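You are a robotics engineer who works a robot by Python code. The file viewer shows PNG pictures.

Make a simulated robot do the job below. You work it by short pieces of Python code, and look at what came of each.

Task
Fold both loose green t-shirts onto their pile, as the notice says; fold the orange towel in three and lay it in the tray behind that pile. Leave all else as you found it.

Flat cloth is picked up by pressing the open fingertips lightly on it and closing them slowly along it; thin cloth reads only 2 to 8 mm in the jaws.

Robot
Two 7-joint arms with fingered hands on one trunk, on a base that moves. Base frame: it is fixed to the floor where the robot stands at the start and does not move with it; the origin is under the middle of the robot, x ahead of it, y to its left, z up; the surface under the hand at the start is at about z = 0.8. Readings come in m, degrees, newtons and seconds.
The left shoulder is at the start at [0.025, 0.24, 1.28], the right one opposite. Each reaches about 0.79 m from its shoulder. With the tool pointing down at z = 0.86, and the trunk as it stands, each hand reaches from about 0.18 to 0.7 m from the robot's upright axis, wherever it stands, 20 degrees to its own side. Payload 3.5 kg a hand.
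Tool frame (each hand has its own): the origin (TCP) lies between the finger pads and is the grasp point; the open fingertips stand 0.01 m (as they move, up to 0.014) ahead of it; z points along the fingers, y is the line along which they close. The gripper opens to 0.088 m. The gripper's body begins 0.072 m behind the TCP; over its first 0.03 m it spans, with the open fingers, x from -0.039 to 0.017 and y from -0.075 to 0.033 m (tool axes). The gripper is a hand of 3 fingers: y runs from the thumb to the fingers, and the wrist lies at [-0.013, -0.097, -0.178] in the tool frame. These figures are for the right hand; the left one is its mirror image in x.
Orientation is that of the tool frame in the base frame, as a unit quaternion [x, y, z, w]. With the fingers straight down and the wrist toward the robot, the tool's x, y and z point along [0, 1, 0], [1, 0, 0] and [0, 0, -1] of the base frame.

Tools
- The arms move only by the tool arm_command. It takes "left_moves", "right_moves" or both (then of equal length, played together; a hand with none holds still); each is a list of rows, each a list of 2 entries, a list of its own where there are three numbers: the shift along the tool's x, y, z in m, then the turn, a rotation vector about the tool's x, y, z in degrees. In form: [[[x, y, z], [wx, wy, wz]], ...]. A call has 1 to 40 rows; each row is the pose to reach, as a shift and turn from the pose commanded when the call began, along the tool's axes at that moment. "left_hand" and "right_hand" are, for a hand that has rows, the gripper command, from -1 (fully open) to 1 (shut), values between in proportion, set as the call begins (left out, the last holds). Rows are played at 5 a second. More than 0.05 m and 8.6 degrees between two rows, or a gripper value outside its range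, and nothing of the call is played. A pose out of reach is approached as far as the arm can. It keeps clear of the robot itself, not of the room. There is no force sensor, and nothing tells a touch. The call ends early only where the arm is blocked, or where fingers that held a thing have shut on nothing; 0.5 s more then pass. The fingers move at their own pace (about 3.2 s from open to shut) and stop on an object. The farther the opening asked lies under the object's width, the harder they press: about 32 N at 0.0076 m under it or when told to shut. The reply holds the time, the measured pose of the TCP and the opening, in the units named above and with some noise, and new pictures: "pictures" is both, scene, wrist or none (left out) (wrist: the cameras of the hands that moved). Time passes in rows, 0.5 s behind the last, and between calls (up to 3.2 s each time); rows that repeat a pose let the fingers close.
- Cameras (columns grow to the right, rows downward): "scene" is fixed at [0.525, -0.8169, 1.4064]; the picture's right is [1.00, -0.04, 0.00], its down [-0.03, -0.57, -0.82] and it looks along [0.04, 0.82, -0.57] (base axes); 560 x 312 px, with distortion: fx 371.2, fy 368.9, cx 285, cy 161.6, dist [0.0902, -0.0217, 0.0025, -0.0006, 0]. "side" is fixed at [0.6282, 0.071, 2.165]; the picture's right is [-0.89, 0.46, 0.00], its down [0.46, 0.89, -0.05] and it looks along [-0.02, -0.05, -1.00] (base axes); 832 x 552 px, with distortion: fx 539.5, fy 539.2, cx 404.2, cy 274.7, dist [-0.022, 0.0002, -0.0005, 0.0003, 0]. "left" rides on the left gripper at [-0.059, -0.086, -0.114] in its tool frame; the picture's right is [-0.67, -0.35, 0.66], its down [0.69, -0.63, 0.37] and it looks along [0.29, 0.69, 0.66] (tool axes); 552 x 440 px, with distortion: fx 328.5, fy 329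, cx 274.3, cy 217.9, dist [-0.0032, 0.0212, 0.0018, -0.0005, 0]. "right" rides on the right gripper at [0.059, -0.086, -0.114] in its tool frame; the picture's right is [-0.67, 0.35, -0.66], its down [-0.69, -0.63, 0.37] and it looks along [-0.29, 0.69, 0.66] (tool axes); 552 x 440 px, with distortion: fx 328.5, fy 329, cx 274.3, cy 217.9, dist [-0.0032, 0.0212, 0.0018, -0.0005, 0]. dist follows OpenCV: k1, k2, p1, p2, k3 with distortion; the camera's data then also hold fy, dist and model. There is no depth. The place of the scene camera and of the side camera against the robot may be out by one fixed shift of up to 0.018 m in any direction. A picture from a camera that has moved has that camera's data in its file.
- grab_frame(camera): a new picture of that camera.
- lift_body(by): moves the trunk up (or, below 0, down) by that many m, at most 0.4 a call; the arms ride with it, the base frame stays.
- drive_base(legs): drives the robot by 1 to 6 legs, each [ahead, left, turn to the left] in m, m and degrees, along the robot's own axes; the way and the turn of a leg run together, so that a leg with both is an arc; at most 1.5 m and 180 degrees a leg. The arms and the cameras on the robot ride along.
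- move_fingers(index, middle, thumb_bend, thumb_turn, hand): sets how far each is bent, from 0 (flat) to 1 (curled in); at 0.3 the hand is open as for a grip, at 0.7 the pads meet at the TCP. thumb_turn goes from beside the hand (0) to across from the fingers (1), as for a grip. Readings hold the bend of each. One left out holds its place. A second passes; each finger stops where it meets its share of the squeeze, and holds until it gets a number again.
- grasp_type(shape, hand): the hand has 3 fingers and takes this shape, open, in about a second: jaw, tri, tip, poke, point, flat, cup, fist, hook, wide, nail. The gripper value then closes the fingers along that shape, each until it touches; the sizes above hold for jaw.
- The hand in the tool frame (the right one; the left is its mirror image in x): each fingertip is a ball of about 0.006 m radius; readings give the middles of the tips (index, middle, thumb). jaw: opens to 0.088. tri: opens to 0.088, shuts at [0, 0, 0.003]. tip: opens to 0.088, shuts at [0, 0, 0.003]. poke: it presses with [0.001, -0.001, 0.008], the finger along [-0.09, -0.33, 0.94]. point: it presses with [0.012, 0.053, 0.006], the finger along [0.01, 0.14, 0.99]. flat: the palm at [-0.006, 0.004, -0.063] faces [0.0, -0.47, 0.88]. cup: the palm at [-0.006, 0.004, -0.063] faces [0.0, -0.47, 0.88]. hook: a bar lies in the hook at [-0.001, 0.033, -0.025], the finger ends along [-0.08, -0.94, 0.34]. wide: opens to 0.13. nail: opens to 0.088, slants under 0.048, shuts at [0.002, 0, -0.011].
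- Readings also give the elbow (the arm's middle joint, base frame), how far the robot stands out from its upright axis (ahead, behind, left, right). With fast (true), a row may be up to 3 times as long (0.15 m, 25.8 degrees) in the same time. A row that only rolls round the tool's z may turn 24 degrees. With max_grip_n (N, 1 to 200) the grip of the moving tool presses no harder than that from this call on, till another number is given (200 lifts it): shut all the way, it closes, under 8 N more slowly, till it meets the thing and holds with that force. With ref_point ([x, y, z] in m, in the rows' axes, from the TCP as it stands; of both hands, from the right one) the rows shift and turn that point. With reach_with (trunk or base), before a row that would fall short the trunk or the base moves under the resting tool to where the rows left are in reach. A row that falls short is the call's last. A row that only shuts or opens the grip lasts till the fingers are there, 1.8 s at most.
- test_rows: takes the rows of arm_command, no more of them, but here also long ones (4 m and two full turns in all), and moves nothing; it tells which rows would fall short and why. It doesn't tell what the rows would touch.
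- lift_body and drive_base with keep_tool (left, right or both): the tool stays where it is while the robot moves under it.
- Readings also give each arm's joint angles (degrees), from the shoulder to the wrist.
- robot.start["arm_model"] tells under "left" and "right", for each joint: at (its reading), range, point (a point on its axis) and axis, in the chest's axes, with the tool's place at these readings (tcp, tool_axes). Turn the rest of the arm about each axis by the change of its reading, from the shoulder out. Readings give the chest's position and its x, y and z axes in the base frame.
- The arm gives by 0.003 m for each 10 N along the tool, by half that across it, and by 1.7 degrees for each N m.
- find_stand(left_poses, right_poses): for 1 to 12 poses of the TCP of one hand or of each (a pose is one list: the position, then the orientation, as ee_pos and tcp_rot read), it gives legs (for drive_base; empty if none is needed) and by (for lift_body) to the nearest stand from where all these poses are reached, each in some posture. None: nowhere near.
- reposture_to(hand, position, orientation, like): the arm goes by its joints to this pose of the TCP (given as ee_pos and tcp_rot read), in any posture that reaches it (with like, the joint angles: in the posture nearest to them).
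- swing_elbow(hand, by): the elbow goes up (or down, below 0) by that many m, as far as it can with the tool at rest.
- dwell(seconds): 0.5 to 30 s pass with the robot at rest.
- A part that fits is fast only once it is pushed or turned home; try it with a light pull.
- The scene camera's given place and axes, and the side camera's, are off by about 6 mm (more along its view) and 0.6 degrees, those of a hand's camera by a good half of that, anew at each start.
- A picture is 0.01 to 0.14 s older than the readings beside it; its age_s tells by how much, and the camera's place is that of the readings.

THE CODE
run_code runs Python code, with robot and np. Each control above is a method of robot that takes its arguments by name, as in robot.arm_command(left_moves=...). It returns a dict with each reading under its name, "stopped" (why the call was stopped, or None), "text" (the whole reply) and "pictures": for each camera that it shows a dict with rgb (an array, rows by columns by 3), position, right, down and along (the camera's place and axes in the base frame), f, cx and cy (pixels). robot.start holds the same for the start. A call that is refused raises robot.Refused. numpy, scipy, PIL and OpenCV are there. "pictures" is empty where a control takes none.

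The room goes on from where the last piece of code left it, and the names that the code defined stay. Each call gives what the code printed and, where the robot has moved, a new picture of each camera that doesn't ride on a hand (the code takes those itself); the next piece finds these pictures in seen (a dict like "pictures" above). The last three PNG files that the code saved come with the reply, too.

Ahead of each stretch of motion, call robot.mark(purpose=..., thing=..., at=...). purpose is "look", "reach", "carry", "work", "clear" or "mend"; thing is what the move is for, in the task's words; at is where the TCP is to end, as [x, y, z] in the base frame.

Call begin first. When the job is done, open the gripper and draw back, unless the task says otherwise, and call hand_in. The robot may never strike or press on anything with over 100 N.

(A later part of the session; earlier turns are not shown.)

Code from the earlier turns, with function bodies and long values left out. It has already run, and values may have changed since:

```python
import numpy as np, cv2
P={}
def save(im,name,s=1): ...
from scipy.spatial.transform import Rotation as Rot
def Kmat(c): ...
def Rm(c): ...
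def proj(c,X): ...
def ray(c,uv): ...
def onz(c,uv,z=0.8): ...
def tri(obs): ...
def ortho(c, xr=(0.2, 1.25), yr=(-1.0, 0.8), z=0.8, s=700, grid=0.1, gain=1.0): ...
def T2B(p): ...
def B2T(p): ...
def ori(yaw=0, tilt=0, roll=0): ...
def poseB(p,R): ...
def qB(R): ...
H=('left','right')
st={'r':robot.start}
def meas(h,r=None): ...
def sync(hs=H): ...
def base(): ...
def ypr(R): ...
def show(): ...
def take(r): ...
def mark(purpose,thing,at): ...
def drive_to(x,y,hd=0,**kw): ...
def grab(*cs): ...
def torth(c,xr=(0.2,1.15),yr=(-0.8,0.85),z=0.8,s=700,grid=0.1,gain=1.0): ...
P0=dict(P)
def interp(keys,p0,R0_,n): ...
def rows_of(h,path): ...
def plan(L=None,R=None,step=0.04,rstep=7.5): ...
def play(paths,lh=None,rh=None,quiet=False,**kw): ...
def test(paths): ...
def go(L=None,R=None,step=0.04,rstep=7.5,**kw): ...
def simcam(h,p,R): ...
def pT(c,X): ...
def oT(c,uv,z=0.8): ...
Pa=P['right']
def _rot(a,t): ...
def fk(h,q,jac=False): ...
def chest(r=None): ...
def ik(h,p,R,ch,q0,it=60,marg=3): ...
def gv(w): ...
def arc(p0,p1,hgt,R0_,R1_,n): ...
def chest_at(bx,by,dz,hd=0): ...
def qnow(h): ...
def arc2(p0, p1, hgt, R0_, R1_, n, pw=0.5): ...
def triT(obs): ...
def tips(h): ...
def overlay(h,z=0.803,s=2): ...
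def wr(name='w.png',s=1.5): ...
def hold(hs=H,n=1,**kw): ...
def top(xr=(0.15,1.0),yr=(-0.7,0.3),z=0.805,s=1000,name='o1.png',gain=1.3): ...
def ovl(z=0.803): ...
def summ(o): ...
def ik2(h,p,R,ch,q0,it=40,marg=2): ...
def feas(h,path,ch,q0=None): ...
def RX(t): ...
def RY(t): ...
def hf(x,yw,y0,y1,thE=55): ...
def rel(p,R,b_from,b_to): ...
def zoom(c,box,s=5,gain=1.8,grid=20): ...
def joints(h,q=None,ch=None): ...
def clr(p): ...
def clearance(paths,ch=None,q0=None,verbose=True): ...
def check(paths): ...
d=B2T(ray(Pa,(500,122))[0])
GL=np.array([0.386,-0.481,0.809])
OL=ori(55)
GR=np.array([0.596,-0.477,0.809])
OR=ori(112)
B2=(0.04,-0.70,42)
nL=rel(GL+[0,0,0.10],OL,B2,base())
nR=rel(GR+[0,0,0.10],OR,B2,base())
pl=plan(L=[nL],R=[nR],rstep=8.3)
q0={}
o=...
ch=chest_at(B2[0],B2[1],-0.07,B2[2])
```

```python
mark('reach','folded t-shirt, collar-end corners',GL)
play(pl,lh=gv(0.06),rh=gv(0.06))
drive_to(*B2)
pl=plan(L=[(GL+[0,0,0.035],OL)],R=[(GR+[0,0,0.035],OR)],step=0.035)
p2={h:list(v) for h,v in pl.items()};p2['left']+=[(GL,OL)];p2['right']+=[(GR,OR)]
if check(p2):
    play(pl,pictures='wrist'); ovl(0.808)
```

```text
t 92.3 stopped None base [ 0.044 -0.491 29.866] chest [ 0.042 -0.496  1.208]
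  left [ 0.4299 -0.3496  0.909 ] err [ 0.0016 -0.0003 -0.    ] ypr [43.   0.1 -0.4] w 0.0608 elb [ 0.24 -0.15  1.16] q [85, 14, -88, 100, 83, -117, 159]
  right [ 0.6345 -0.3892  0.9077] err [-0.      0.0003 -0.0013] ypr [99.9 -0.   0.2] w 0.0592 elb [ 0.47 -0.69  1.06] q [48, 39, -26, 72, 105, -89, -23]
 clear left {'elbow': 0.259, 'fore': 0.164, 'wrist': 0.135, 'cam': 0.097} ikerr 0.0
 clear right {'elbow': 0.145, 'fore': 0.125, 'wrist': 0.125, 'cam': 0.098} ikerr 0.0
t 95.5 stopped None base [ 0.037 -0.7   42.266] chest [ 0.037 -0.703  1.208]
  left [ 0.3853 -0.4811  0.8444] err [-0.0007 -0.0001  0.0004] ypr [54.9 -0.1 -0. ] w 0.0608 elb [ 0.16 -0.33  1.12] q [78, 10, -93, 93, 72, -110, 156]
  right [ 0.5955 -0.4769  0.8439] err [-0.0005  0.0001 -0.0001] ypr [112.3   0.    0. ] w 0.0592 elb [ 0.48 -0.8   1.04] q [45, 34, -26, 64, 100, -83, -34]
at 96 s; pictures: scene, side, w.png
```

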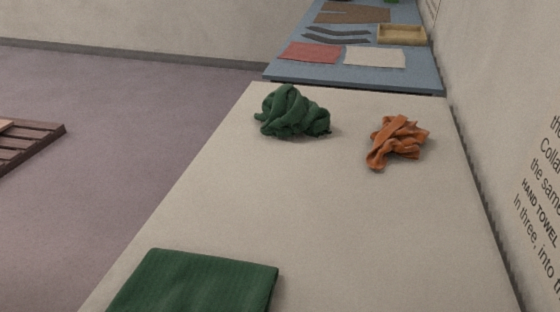

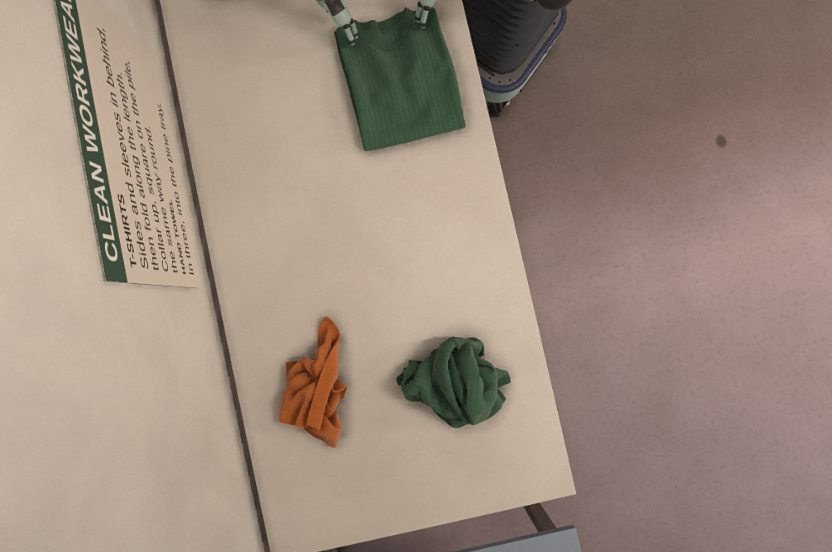

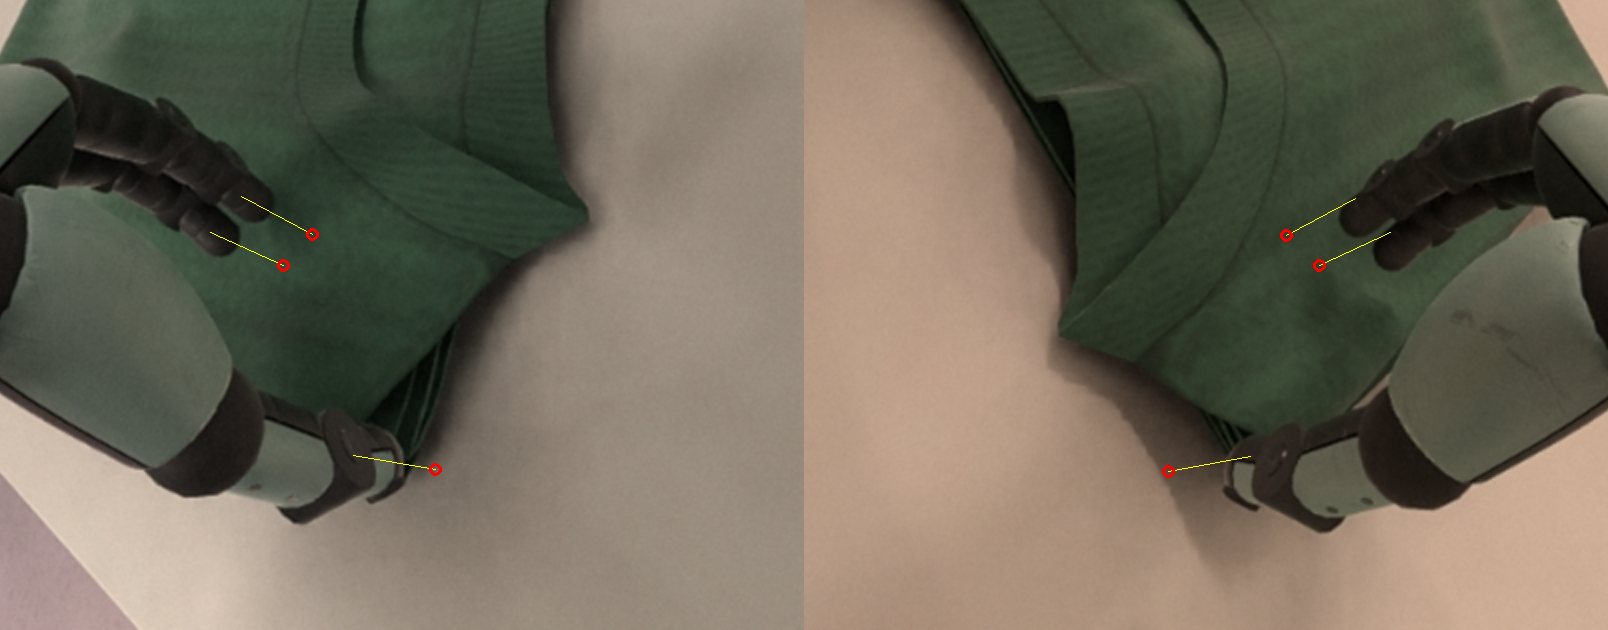

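```python
OL=ori(55,6);OR=ori(112,6)
GL=np.array([0.385,-0.482,0.810]);GR=np.array([0.594,-0.473,0.810])
go(L=[(GL+[0,0,0.012],OL),(GL,OL)],R=[(GR+[0,0,0.012],OR),(GR,OR)],step=[0.022,0.006])
mark('carry','folded t-shirt to the pile',[0.70,-0.96,0.86])
hold(lh=1,rh=1)
print(st['r']['left_fingertips'],st['r']['right_fingertips'])
go(L=[(GL+[0,0.022,0.06],RX(4)@OL)],R=[(GR+[0,0.022,0.06],RX(4)@OR)],step=0.016,pictures='wrist'); wr()
```

```text
t 96.8 stopped None base [ 0.037 -0.7   42.266] chest [ 0.035 -0.705  1.209]
  left [ 0.3849 -0.4823  0.8142] err [-0.0001 -0.0003  0.0042] ypr [55.   6.  -0.2] w 0.0605 elb [ 0.15 -0.35  1.08] q [72, 7, -96, 88, 63, -113, 158]
  right [ 0.5934 -0.4728  0.8133] err [-0.0006  0.0002  0.0033] ypr [111.7   6.2  -0.2] w 0.0592 elb [ 0.46 -0.79  1.02] q [43, 30, -22, 57, 102, -78, -46]
t 101.6 stopped None base [ 0.037 -0.7   42.266] chest [ 0.035 -0.704  1.208]
  left [ 0.3862 -0.4811  0.8135] err [0.0012 0.0009 0.0035] ypr [54.8  6.7 -0.2] w 0.0115 elb [ 0.15 -0.35  1.08] q [72, 6, -96, 88, 63, -113, 158]
  right [ 0.5937 -0.4713  0.8139] err [-0.0003  0.0017  0.0039] ypr [111.7   6.4  -0.1] w 0.0102 elb [ 0.46 -0.79  1.02] q [43, 30, -22, 57, 102, -78, -46]
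[[-0.004, 0.0229, 0.003], [0.0099, 0.0243, 0.0022], [-0.0006, 0.0079, 0.0004]] [[0.0095, 0.0189, 0.003], [-0.009, 0.0206, 0.002], [0.0054, 0.0043, 0.0007]]
t 103.6 stopped None base [ 0.037 -0.7   42.266] chest [ 0.037 -0.703  1.208]
  left [ 0.3846 -0.4596  0.8699] err [-0.0004  0.0004 -0.0001] ypr [54.8  9.   2.2] w 0.0093 elb [ 0.15 -0.33  1.11] q [76, 11, -91, 97, 72, -124, 161]
  right [ 0.5936 -0.4501  0.8703] err [-0.0004  0.0009  0.0003] ypr [112.    9.7  -1.6] w 0.0099 elb [ 0.47 -0.79  1.03] q [45, 32, -21, 64, 104, -80, -40]
at 104 s; pictures: scene, side, w.png
```

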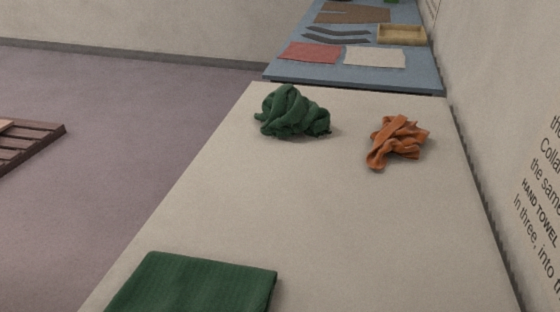

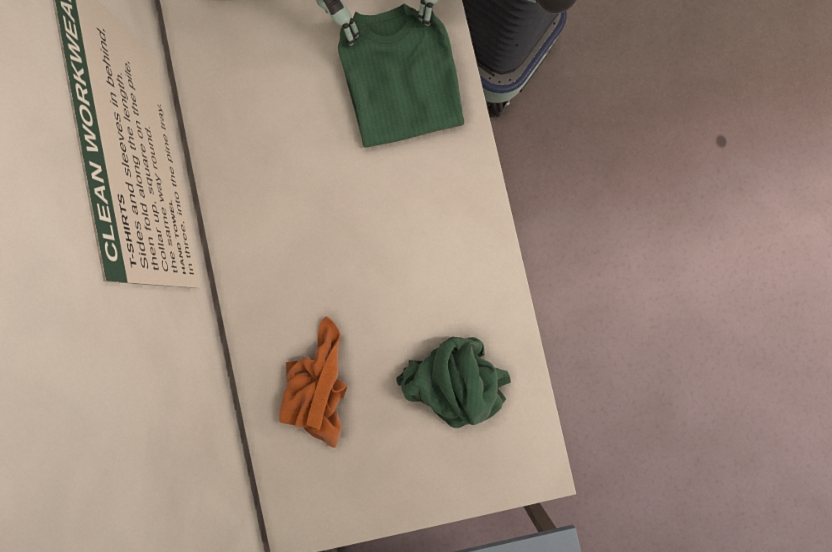

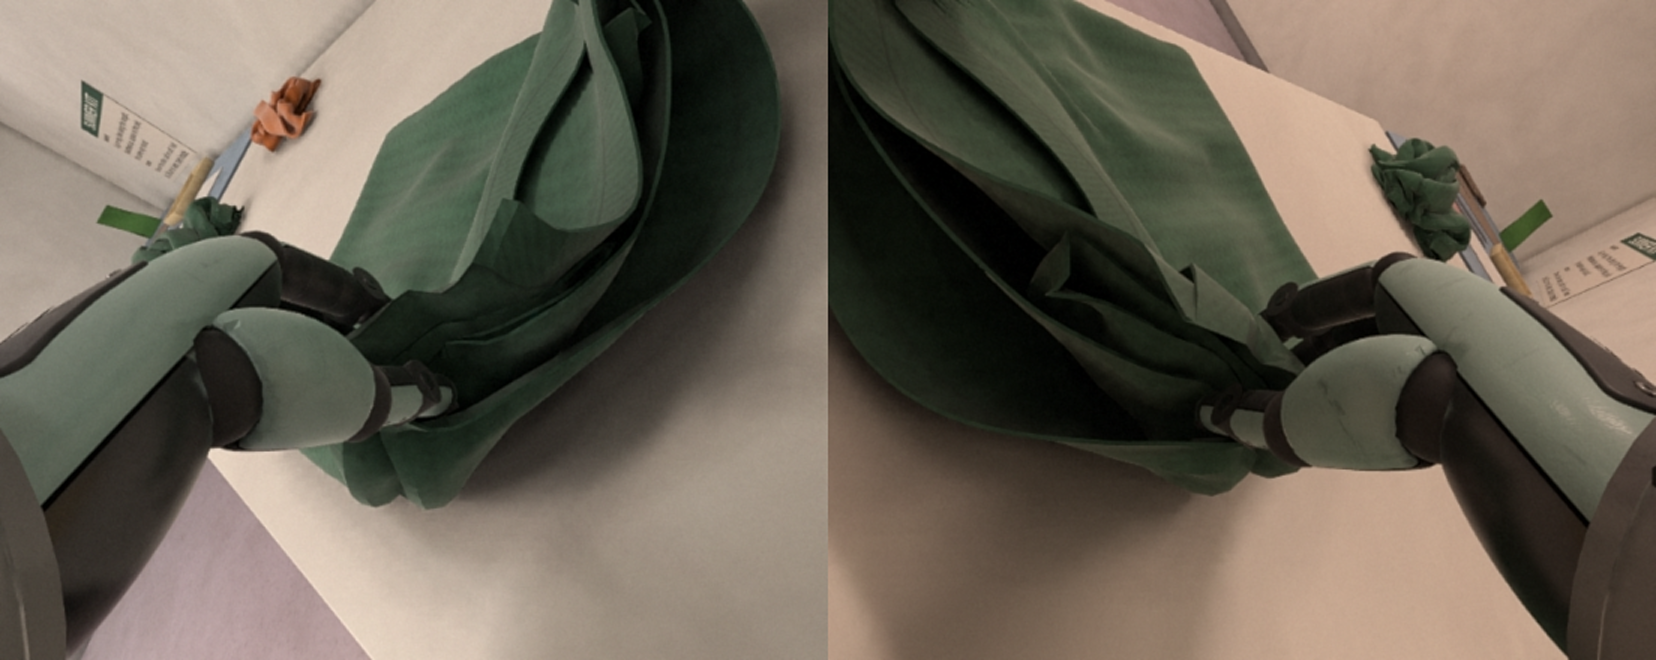

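```python
def RZ(t): return Rot.from_euler('z',t,degrees=True).as_matrix()
dH=(GR-GL)/2; OLg,ORg=OL,OR
def pk(m,phi,t,sp=1.0):
    m=np.asarray(m,float);Z=RZ(phi); return (m-Z@dH*sp,Z@RX(t)@OLg),(m+Z@dH*sp,Z@RX(t)@ORg)
def pkplan(keys,step=0.035,rstep=7.5):
    ps=[pk(*k) for k in keys]; return plan(L=[p[0] for p in ps],R=[p[1] for p in ps],step=step,rstep=rstep)
pl=pkplan([([0.492,-0.41,0.98],-3,12),([0.50,-0.39,1.10],-18,24),([0.515,-0.43,1.22],-40,35)])
print(check(pl))
q0={h:feas(h,pl[h],chest(),qnow(h))[-1][1] for h in H};print(q0)
for B3 in((0.58,-1.38,82),(0.55,-1.37,76),(0.6,-1.36,82)):
  ch=chest_at(B3[0],B3[1],-0.07,B3[2])
  keys=[([0.79,-0.86,1.22],1,35),([0.792,-0.67,1.19],1,42),([0.792,-0.67,1.13],1,40),([0.799,-0.82,1.03],1,30),([0.805,-0.955,0.86],1,15)]
  ps=[pk(*k) for k in keys]; paths={'left':[p[0] for p in ps],'right':[p[1] for p in ps]}
  for h in H:
    o=feas(h,paths[h],ch,q0[h]);print(B3,h,summ(o),[x[2].round(2).tolist() for x in o])
  clearance(paths,ch,q0)
```

```text
clear left {'elbow': 0.294, 'fore': 0.225, 'wrist': 0.199, 'cam': 0.158} ikerr 0.0
 clear right {'elbow': 0.158, 'fore': 0.162, 'wrist': 0.183, 'cam': 0.163} ikerr 0.0
True
{'left': array([  83.0461,   34.5751,  -49.3884,  117.0263,   56.6396, -107.3405,
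         81.9536]), 'right': array([ 45.3702,  47.7988,  -1.3592, 118.2917,  70.6891, -80.6518,
        30.1597])}
(0.58, -1.38, 82) left 112  71  70 101 104 [[0.35, -0.99, 1.2], [0.37, -0.99, 1.2], [0.37, -1.0, 1.16], [0.35, -1.03, 1.06], [0.34, -1.12, 0.97]]
(0.58, -1.38, 82) right 114  63  62 101 109 [[1.04, -1.2, 1.09], [0.96, -1.11, 1.12], [0.95, -1.12, 1.09], [1.01, -1.24, 1.0], [1.0, -1.37, 0.96]]
 clear left {'elbow': 0.113, 'fore': 0.115, 'wrist': 0.115, 'cam': 0.101} ikerr 0.0
 clear right {'elbow': -0.016, 'fore': 0.008, 'wrist': 0.056, 'cam': 0.093} ikerr 0.0
(0.55, -1.37, 76) left 114  77  76 103 104 [[0.36, -0.96, 1.2], [0.35, -0.96, 1.2], [0.35, -0.96, 1.16], [0.34, -1.0, 1.06], [0.34, -1.08, 0.97]]
(0.55, -1.37, 76) right 107  53  52  94 103 [[1.02, -1.22, 1.09], [0.93, -1.12, 1.14], [0.92, -1.12, 1.11], [0.98, -1.25, 1.01], [0.98, -1.38, 0.97]]
 clear left {'elbow': 0.112, 'fore': 0.114, 'wrist': 0.115, 'cam': 0.101} ikerr 0.0
 clear right {'elbow': 0.01, 'fore': 0.027, 'wrist': 0.056, 'cam': 0.093} ikerr 0.0
(0.6, -1.36, 82) left 119  81  80 108 110 [[0.36, -0.97, 1.19], [0.36, -0.97, 1.19], [0.36, -0.98, 1.15], [0.35, -1.02, 1.06], [0.34, -1.11, 0.96]]
(0.6, -1.36, 82) right 120  73  72 107 114 [[1.06, -1.18, 1.08], [0.98, -1.1, 1.1], [0.98, -1.11, 1.08], [1.02, -1.23, 0.99], [1.02, -1.37, 0.96]]
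 clear left {'elbow': 0.105, 'fore': 0.109, 'wrist': 0.115, 'cam': 0.101} ikerr 0.0
 clear right {'elbow': -0.036, 'fore': -0.008, 'wrist': 0.056, 'cam': 0.093} ikerr 0.0
at 104 s; pictures: scene, side
```

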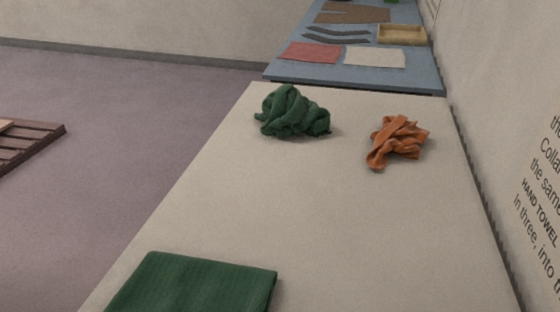

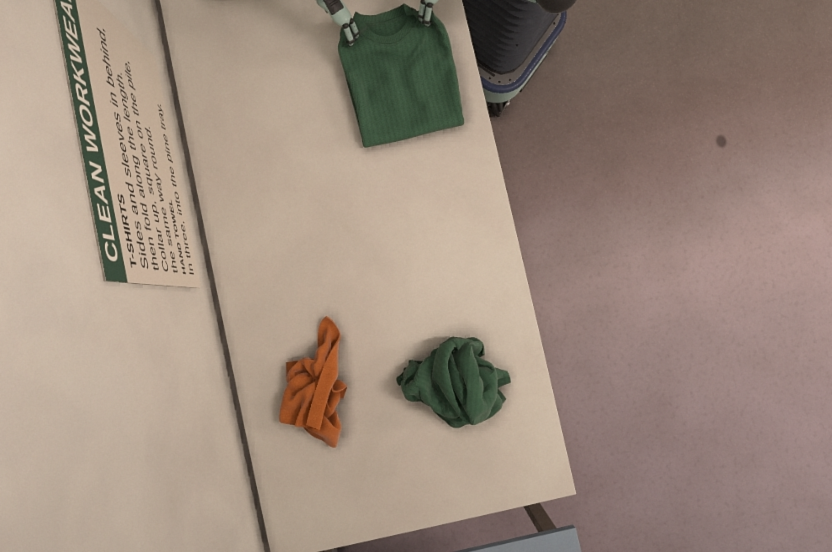

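```python
def worst_elbow_x(h,q,ch):
    J=joints(h,q,ch); s=J[1]; w=J[5]; a=(w-s)/np.linalg.norm(w-s); c=s+a*((J[3]-s)@a); r=np.linalg.norm(J[3]-c)
    return c[0]+r*np.sqrt(1-a[0]**2)
for B3 in((0.50,-1.375,72),(0.50,-1.37,80),(0.47,-1.37,76),(0.53,-1.37,76),(0.46,-1.36,85)):
  ch=chest_at(B3[0],B3[1],-0.07,B3[2])
  keys=[([0.79,-0.76,1.22],1,40),([0.792,-0.69,1.19],1,45),([0.792,-0.69,1.13],1,45),([0.799,-0.82,1.03],1,30),([0.802,-0.9,0.95],1,22),([0.805,-0.955,0.86],1,15)]
  ps=[pk(*k) for k in keys]; paths={'left':[p[0] for p in ps],'right':[p[1] for p in ps]}
  oL=feas('left',paths['left'],ch,q0['left']);oR=feas('right',paths['right'],ch,q0['right'])
  print(B3,summ(oL),'|',summ(oR),[round(float(x[2][0]),2) for x in oR],[round(float(worst_elbow_x('right',x[1],ch)),2) for x in oR], 'Lq',oL[-1][1].round(),oL[3][1].round())
print(triT([(P0['side'],(103.5,282)),(P0['right'],(333,99))]))
print(triT([(P0['side'],(197,288)),(P0['right'],(333,99))]))
```

```text
(0.5, -1.375, 72)  92  78  77  97 101  96 |  71  43  42  82  93  92 [0.93, 0.88, 0.88, 0.94, 0.95, 0.94] [0.99, 0.93, 0.93, 1.01, 1.03, 1.03] Lq [ 41.  10. -62.  97.  13. -94.  87.] [ 61.  20. -52.  97.  23. -93.  76.]
(0.5, -1.37, 80)  83  67  66  89  94  90 |  83  62  61  92 101 100 [0.95, 0.91, 0.9, 0.95, 0.96, 0.95] [1.01, 0.97, 0.97, 1.02, 1.04, 1.04] Lq [ 44.   4. -66.  91.  13. -88.  83.] [ 65.  11. -56.  89.  21. -86.  73.]
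(0.47, -1.37, 76)  81  65  65  86  91  86 |  73  48  47  83  93  92 [0.92, 0.87, 0.87, 0.93, 0.93, 0.92] [0.97, 0.92, 0.92, 0.99, 1.0, 1.0] Lq [ 46.   2. -65.  87.  13. -90.  87.] [ 66.  11. -55.  87.  21. -88.  76.]
(0.53, -1.37, 76)  94  80  79  99 104 100 |  82  60  59  92 102 101 [0.96, 0.93, 0.92, 0.97, 0.98, 0.97] [1.03, 0.98, 0.98, 1.05, 1.06, 1.06] Lq [ 39.  12. -64. 101.  13. -92.  84.] [ 60.  20. -53. 100.  23. -91.  74.]
(0.46, -1.36, 85)  69  48  47  75  81  77 |  84  66  65  92 100  98 [0.93, 0.89, 0.88, 0.93, 0.93, 0.91] [0.98, 0.95, 0.95, 1.0, 1.0, 1.0] Lq [ 55.  -6. -74.  77.  16. -85.  89.] [ 73.   0. -60.  75.  20. -81.  75.]
(array([1.324 , 0.065 , 0.7708]), [array([10.5, 17.9]), array([14., 11.])])
(array([1.073 , 0.0896, 0.8576]), [array([-0. , -0.1]), array([-0.1, -0.1])])
at 104 s; pictures: none, as the robot has not moved
```

```python
for t in (5,12,20):
    pl=pkplan([([0.49,-0.41,0.98],-4,6),([0.475,-0.385,1.10],-20,(6+t)/2),([0.44,-0.41,1.21],-48,t)],step=0.035,rstep=6)
    if check(pl):
        print(t); play(pl,pictures='wrist'); wr(); break
```

```text
clear left {'elbow': 0.296, 'fore': 0.227, 'wrist': 0.204, 'cam': 0.162} ikerr 0.0
 clear right {'elbow': 0.16, 'fore': 0.164, 'wrist': 0.187, 'cam': 0.167} ikerr 0.0
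5
t 107.1 stopped None base [ 0.037 -0.7   42.266] chest [ 0.036 -0.703  1.209]
  left [ 0.3651 -0.3349  1.2104] err [-0.0016  0.0004  0.0004] ypr [ 7.2 10.2  2.8] w 0.0087 elb [ 0.01 -0.2   1.27] q [89, 54, -49, 112, 98, -92, 70]
  right [ 0.5105 -0.4839  1.2104] err [-0.0027  0.0007  0.0004] ypr [64.  10.7 -1.6] w 0.0099 elb [ 0.54 -0.84  1.23] q [75, 62, -32, 117, 100, -103, 74]
at 107 s; pictures: scene, side, w.png
```

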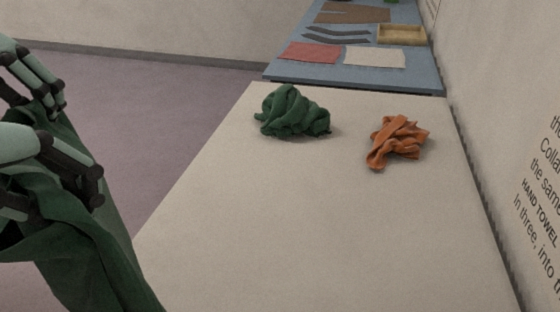

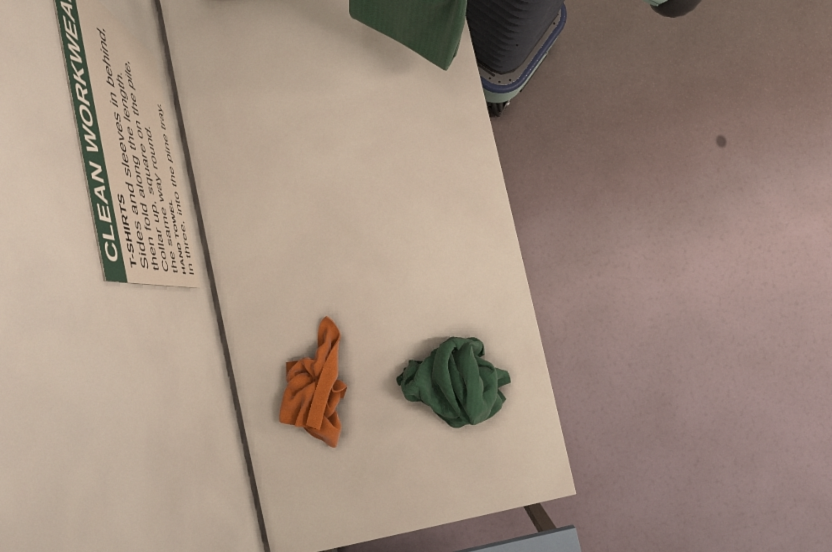

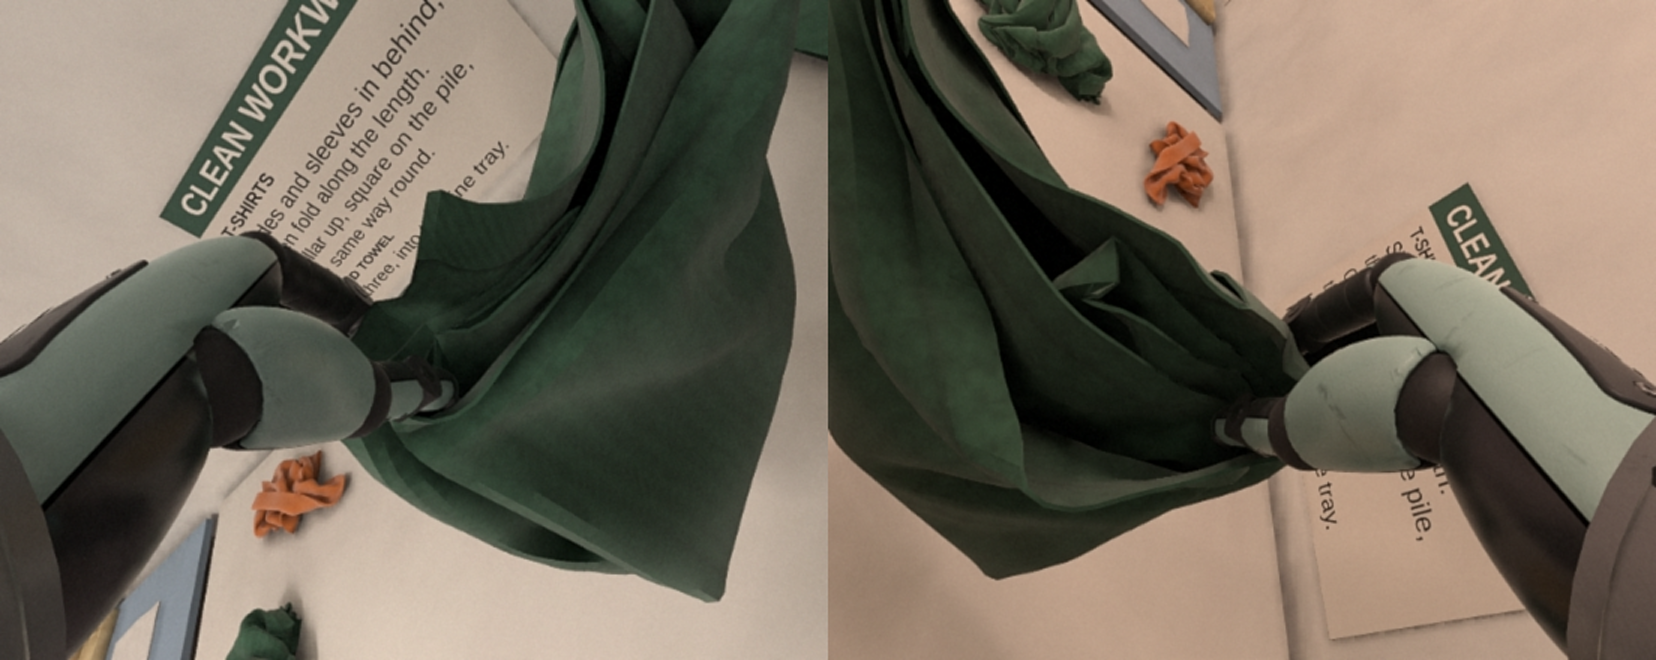

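```python
grab('side')
print(triT([(P['left'],(479,400)),(P['side'],(447,69))]),triT([(P['right'],(113,385)),(P['side'],(350,17))]))
drive_to(-0.03,-1.28,8); show()
grab('left','right'); wr()
save(torth(P['right'],xr=(-0.3,1.3),yr=(-2.6,-0.6),z=0.0,s=450,grid=0.2,gain=1.4),'o1.png')
```

```text
(array([ 0.3712, -0.295 ,  0.9039]), [array([0.3, 2.5]), array([-0.8, -0.3])]) (array([ 0.5753, -0.4671,  0.9152]), [array([-4.8, -3.1]), array([-2.4, -1.1])])
t 115.0 stopped stopped in leg 1: the robot was blocked (the scanner: something stands in the base's way); the commanded pose is now the measured one base [ 0.054 -1.019 24.666] chest [ 0.048 -1.017  1.209]
  left [ 0.4721 -0.7657  1.2103] err [0. 0. 0.] ypr [-10.4  10.2   2.9] w 0.0084 elb [ 0.17 -0.53  1.27] q [89, 54, -49, 112, 98, -92, 70]
  right [ 0.5664 -0.9512  1.2101] err [0. 0. 0.] ypr [46.5 10.4 -1.9] w 0.0096 elb [ 0.48 -1.3   1.23] q [75, 62, -33, 117, 100, -104, 74]
at 115 s; pictures: scene, side, w.png, o1.png
```

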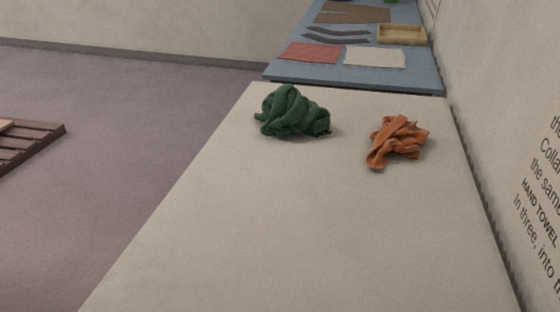

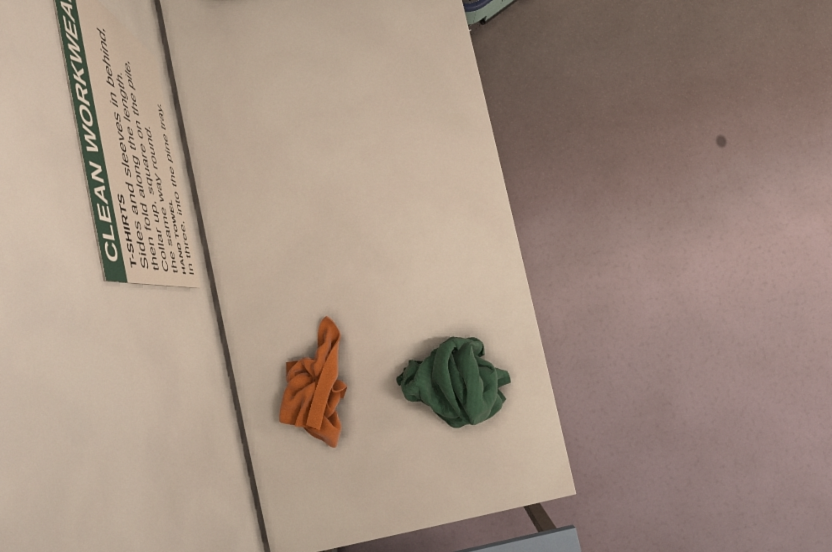

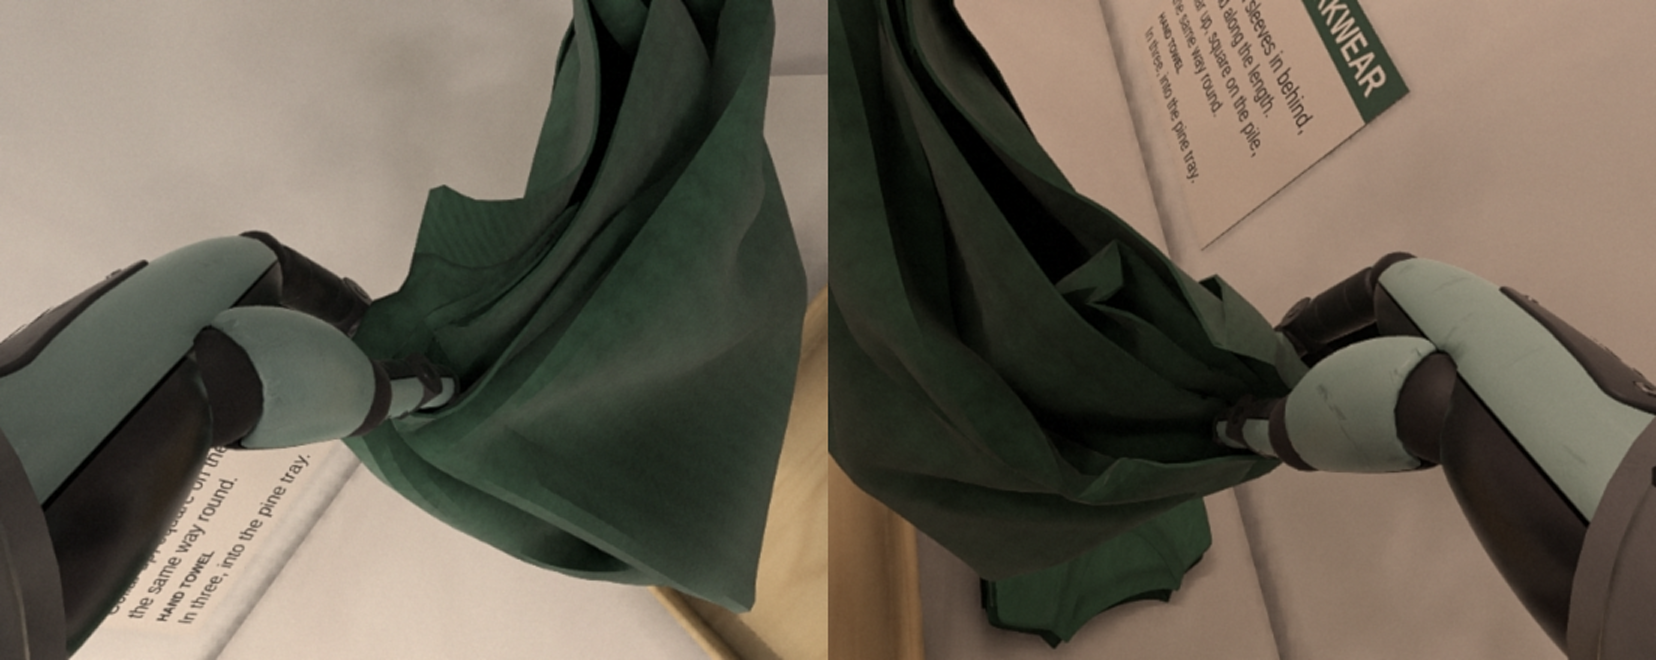

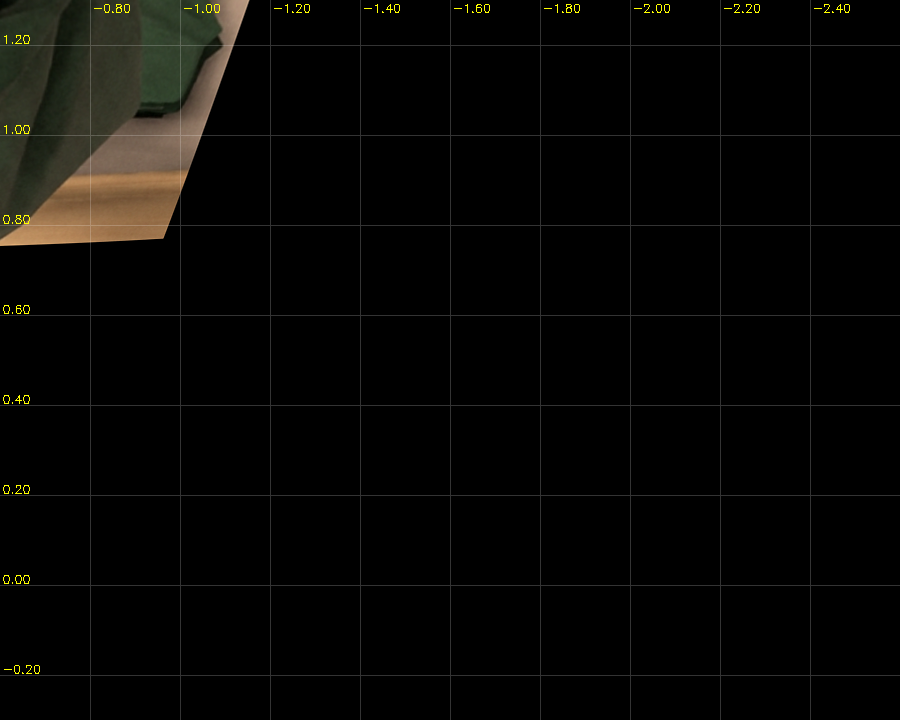

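```python
def leg(b0,b1):
    th=np.radians(b1[2]-b0[2]); c,s=np.cos(np.radians(b0[2])),np.sin(np.radians(b0[2]))
    d=np.array([[c,s],[-s,c]])@(np.array(b1[:2])-np.array(b0[:2]))
    if abs(th)>1e-3:
        V=np.array([[np.sin(th),-(1-np.cos(th))],[1-np.cos(th),np.sin(th)]])/th; d=np.linalg.solve(V,d)
    return [float(d[0]),float(d[1]),float(np.degrees(th))]
def drive_via(*bs,**kw):
    pts=[base()]+list(bs); r=take(robot.drive_base(legs=[leg(a,b) for a,b in zip(pts[:-1],pts[1:])],**kw)); sync(); return r
drive_via((-0.05,-1.07,20),(-0.07,-1.36,10)); show()
grab('left','right'); wr()
save(torth(P['right'],xr=(-0.3,1.3),yr=(-2.6,-0.6),z=0.0,s=450,grid=0.2,gain=1.4),'o1.png')
```

```text
t 118.4 stopped None base [-0.075 -1.355 10.266] chest [-0.077 -1.354  1.209]
  left [ 0.3974 -1.2162  1.2103] err [0. 0. 0.] ypr [-24.7  10.1   2.9] w 0.0077 elb [ 0.16 -0.92  1.27] q [89, 54, -49, 112, 98, -92, 70]
  right [ 0.4425 -1.4195  1.21  ] err [0. 0. 0.] ypr [32.1 10.5 -1.8] w 0.0096 elb [ 0.28 -1.74  1.23] q [75, 62, -33, 117, 100, -104, 74]
at 119 s; pictures: scene, side, w.png, o1.png
```

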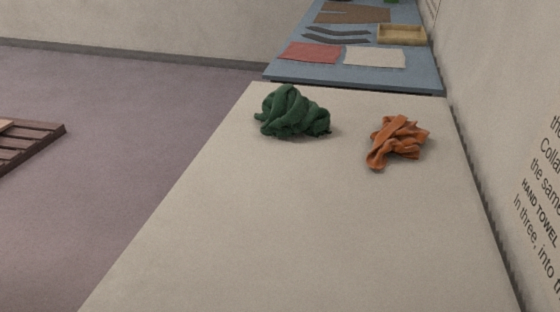

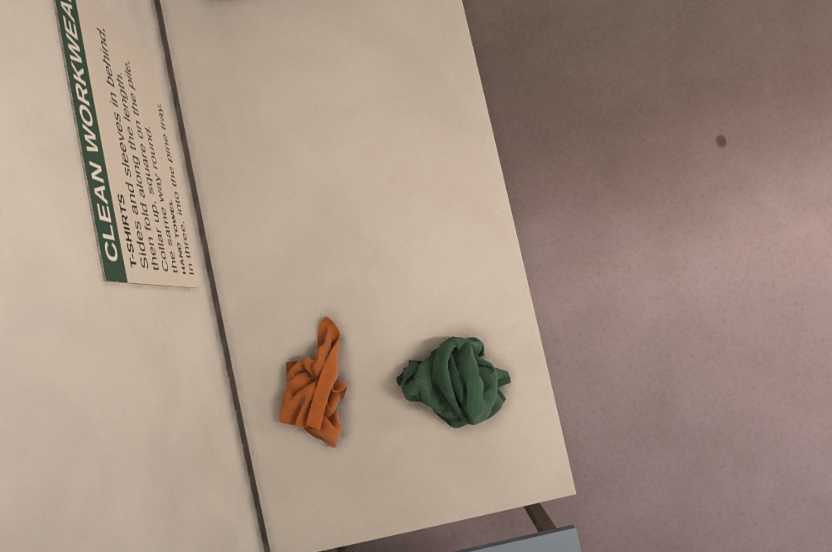

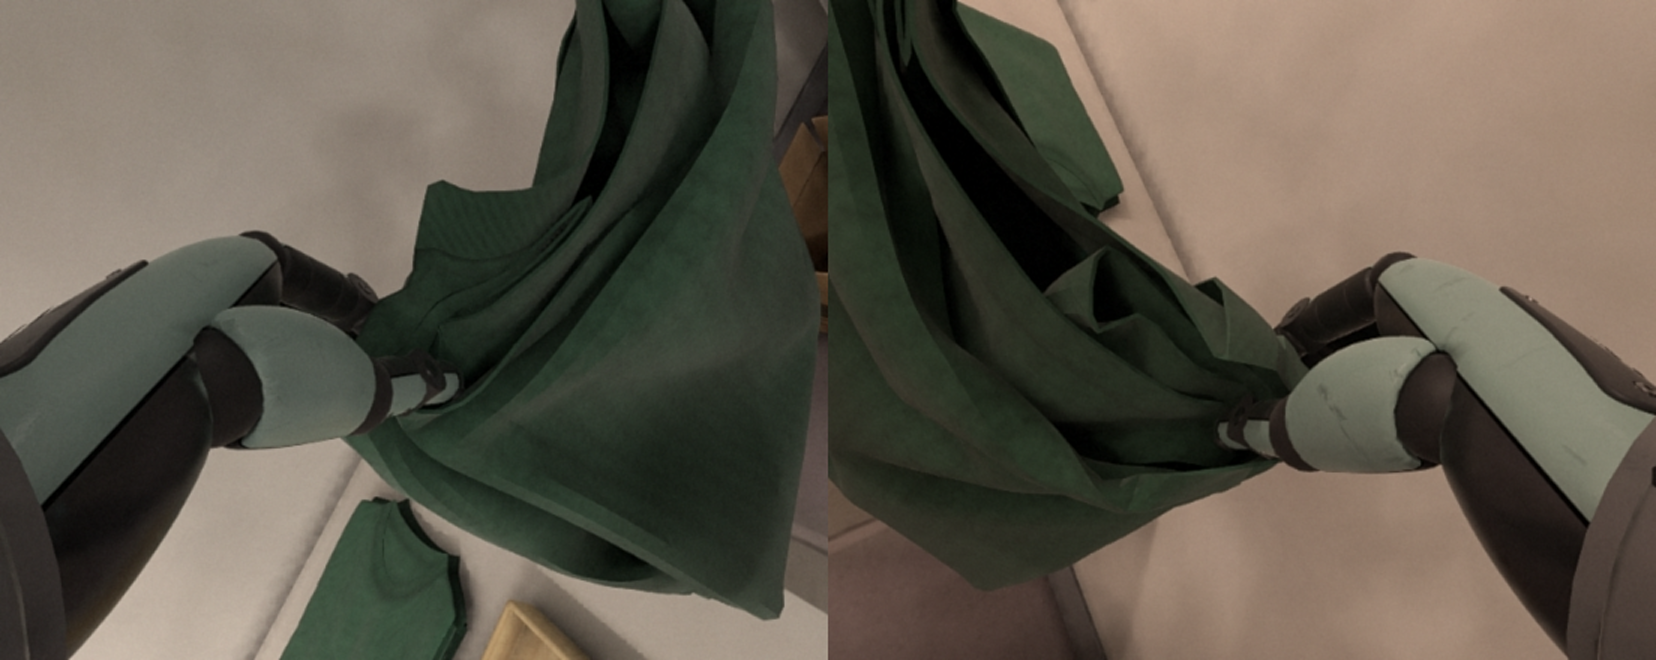

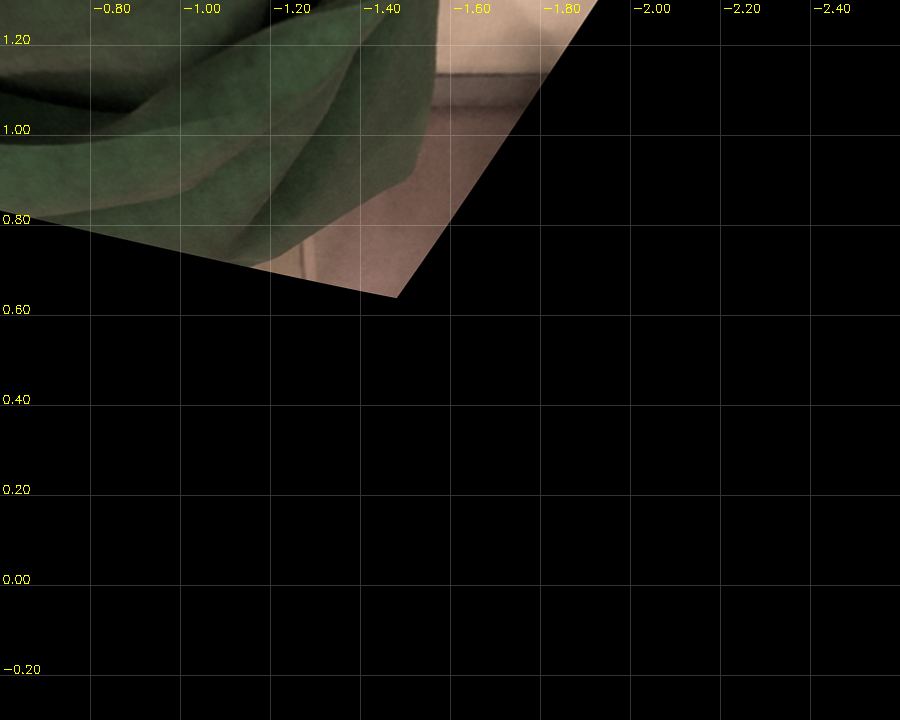

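```python
save(torth(P['left'],xr=(-0.3,1.3),yr=(-3.0,-0.6),z=0.0,s=450,grid=0.2,gain=1.8),'o1.png')
save(zoom(P['left'],(470,0,552,440),3,2.2),'a.png')
save(torth(P['left'],xr=(0.3,1.1),yr=(-1.3,-0.6),z=0.835,s=1000,gain=1.5),'o2.png')
Pc=P['left']
```

```text
at 119 s; pictures: o1.png, a.png, o2.png
```

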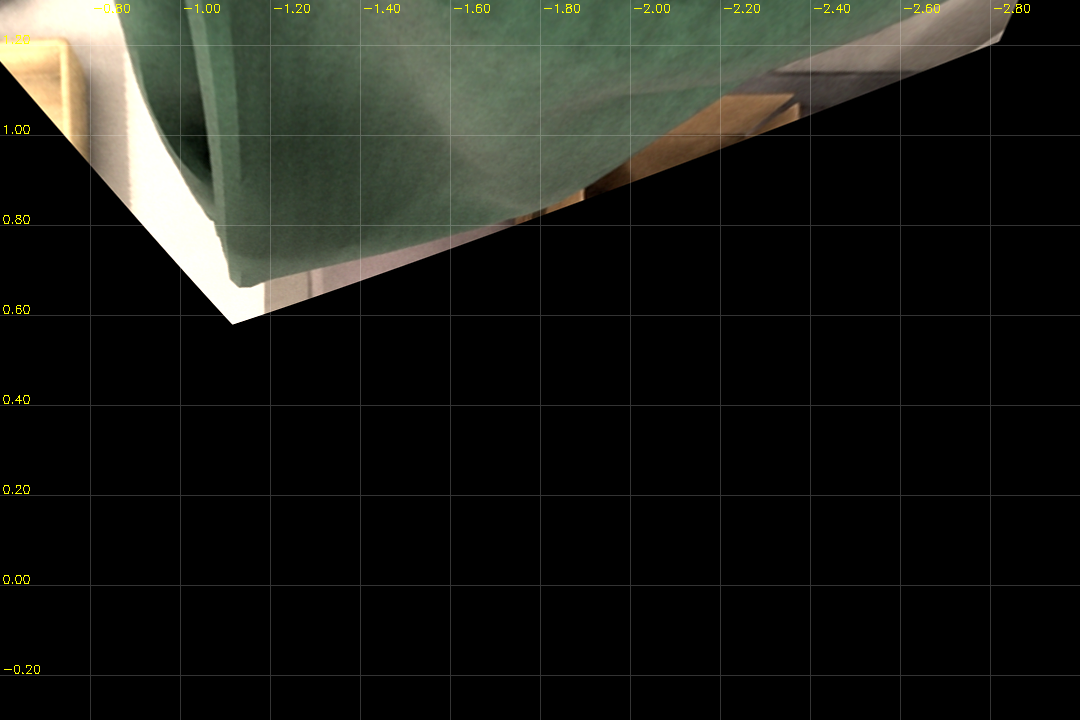

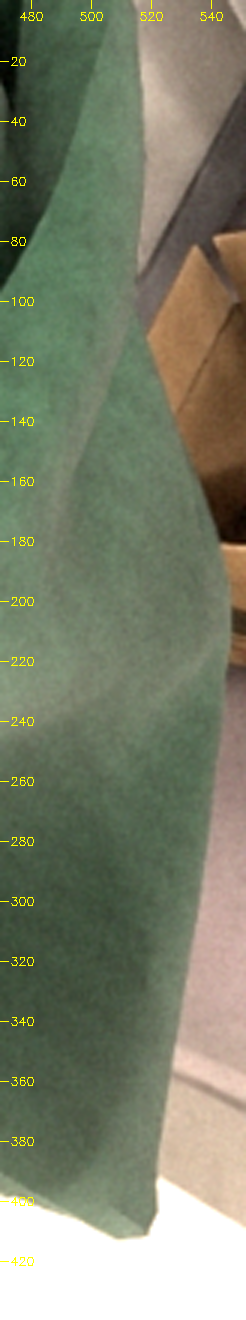

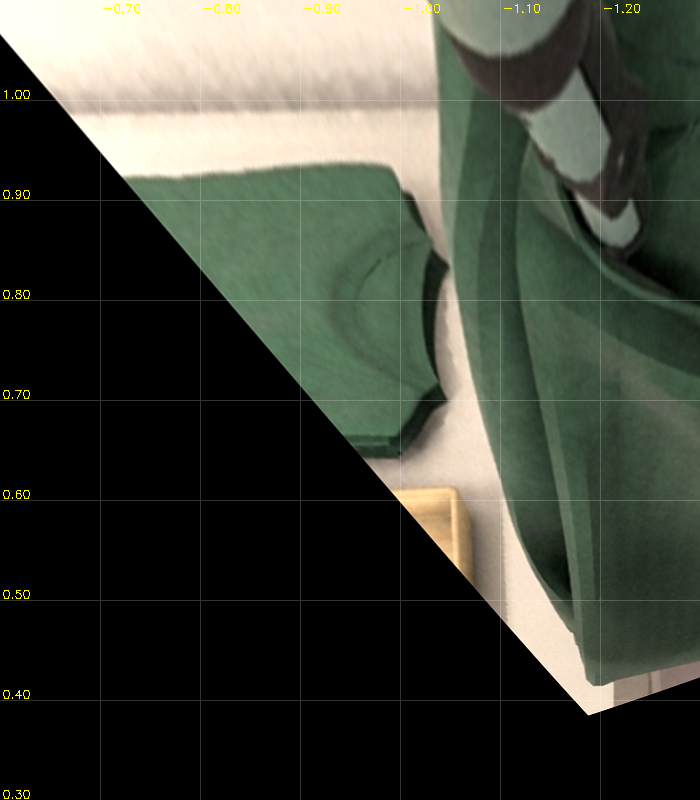

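```python
drive_via((-0.05,-1.455,55),(0.10,-1.455,88),(0.51,-1.445,85)); show()
grab('left','right'); wr()
print(st['r']['stands out'])
```

```text
t 125.9 stopped None base [ 0.508 -1.443 85.266] chest [ 0.508 -1.443  1.209]
  left [ 0.4977 -0.9503  1.2103] err [0. 0. 0.] ypr [50.3 10.2  2.8] w 0.0077 elb [ 0.15 -1.1   1.27] q [89, 54, -49, 112, 98, -92, 70]
  right [ 0.7061 -0.9591  1.2098] err [0. 0. 0.] ypr [107.1  10.5  -1.9] w 0.0062 elb [ 0.97 -1.2   1.23] q [75, 62, -33, 117, 100, -104, 74]
[0.54, 0.26, 0.45, 0.52]
at 127 s; pictures: scene, side, w.png
```

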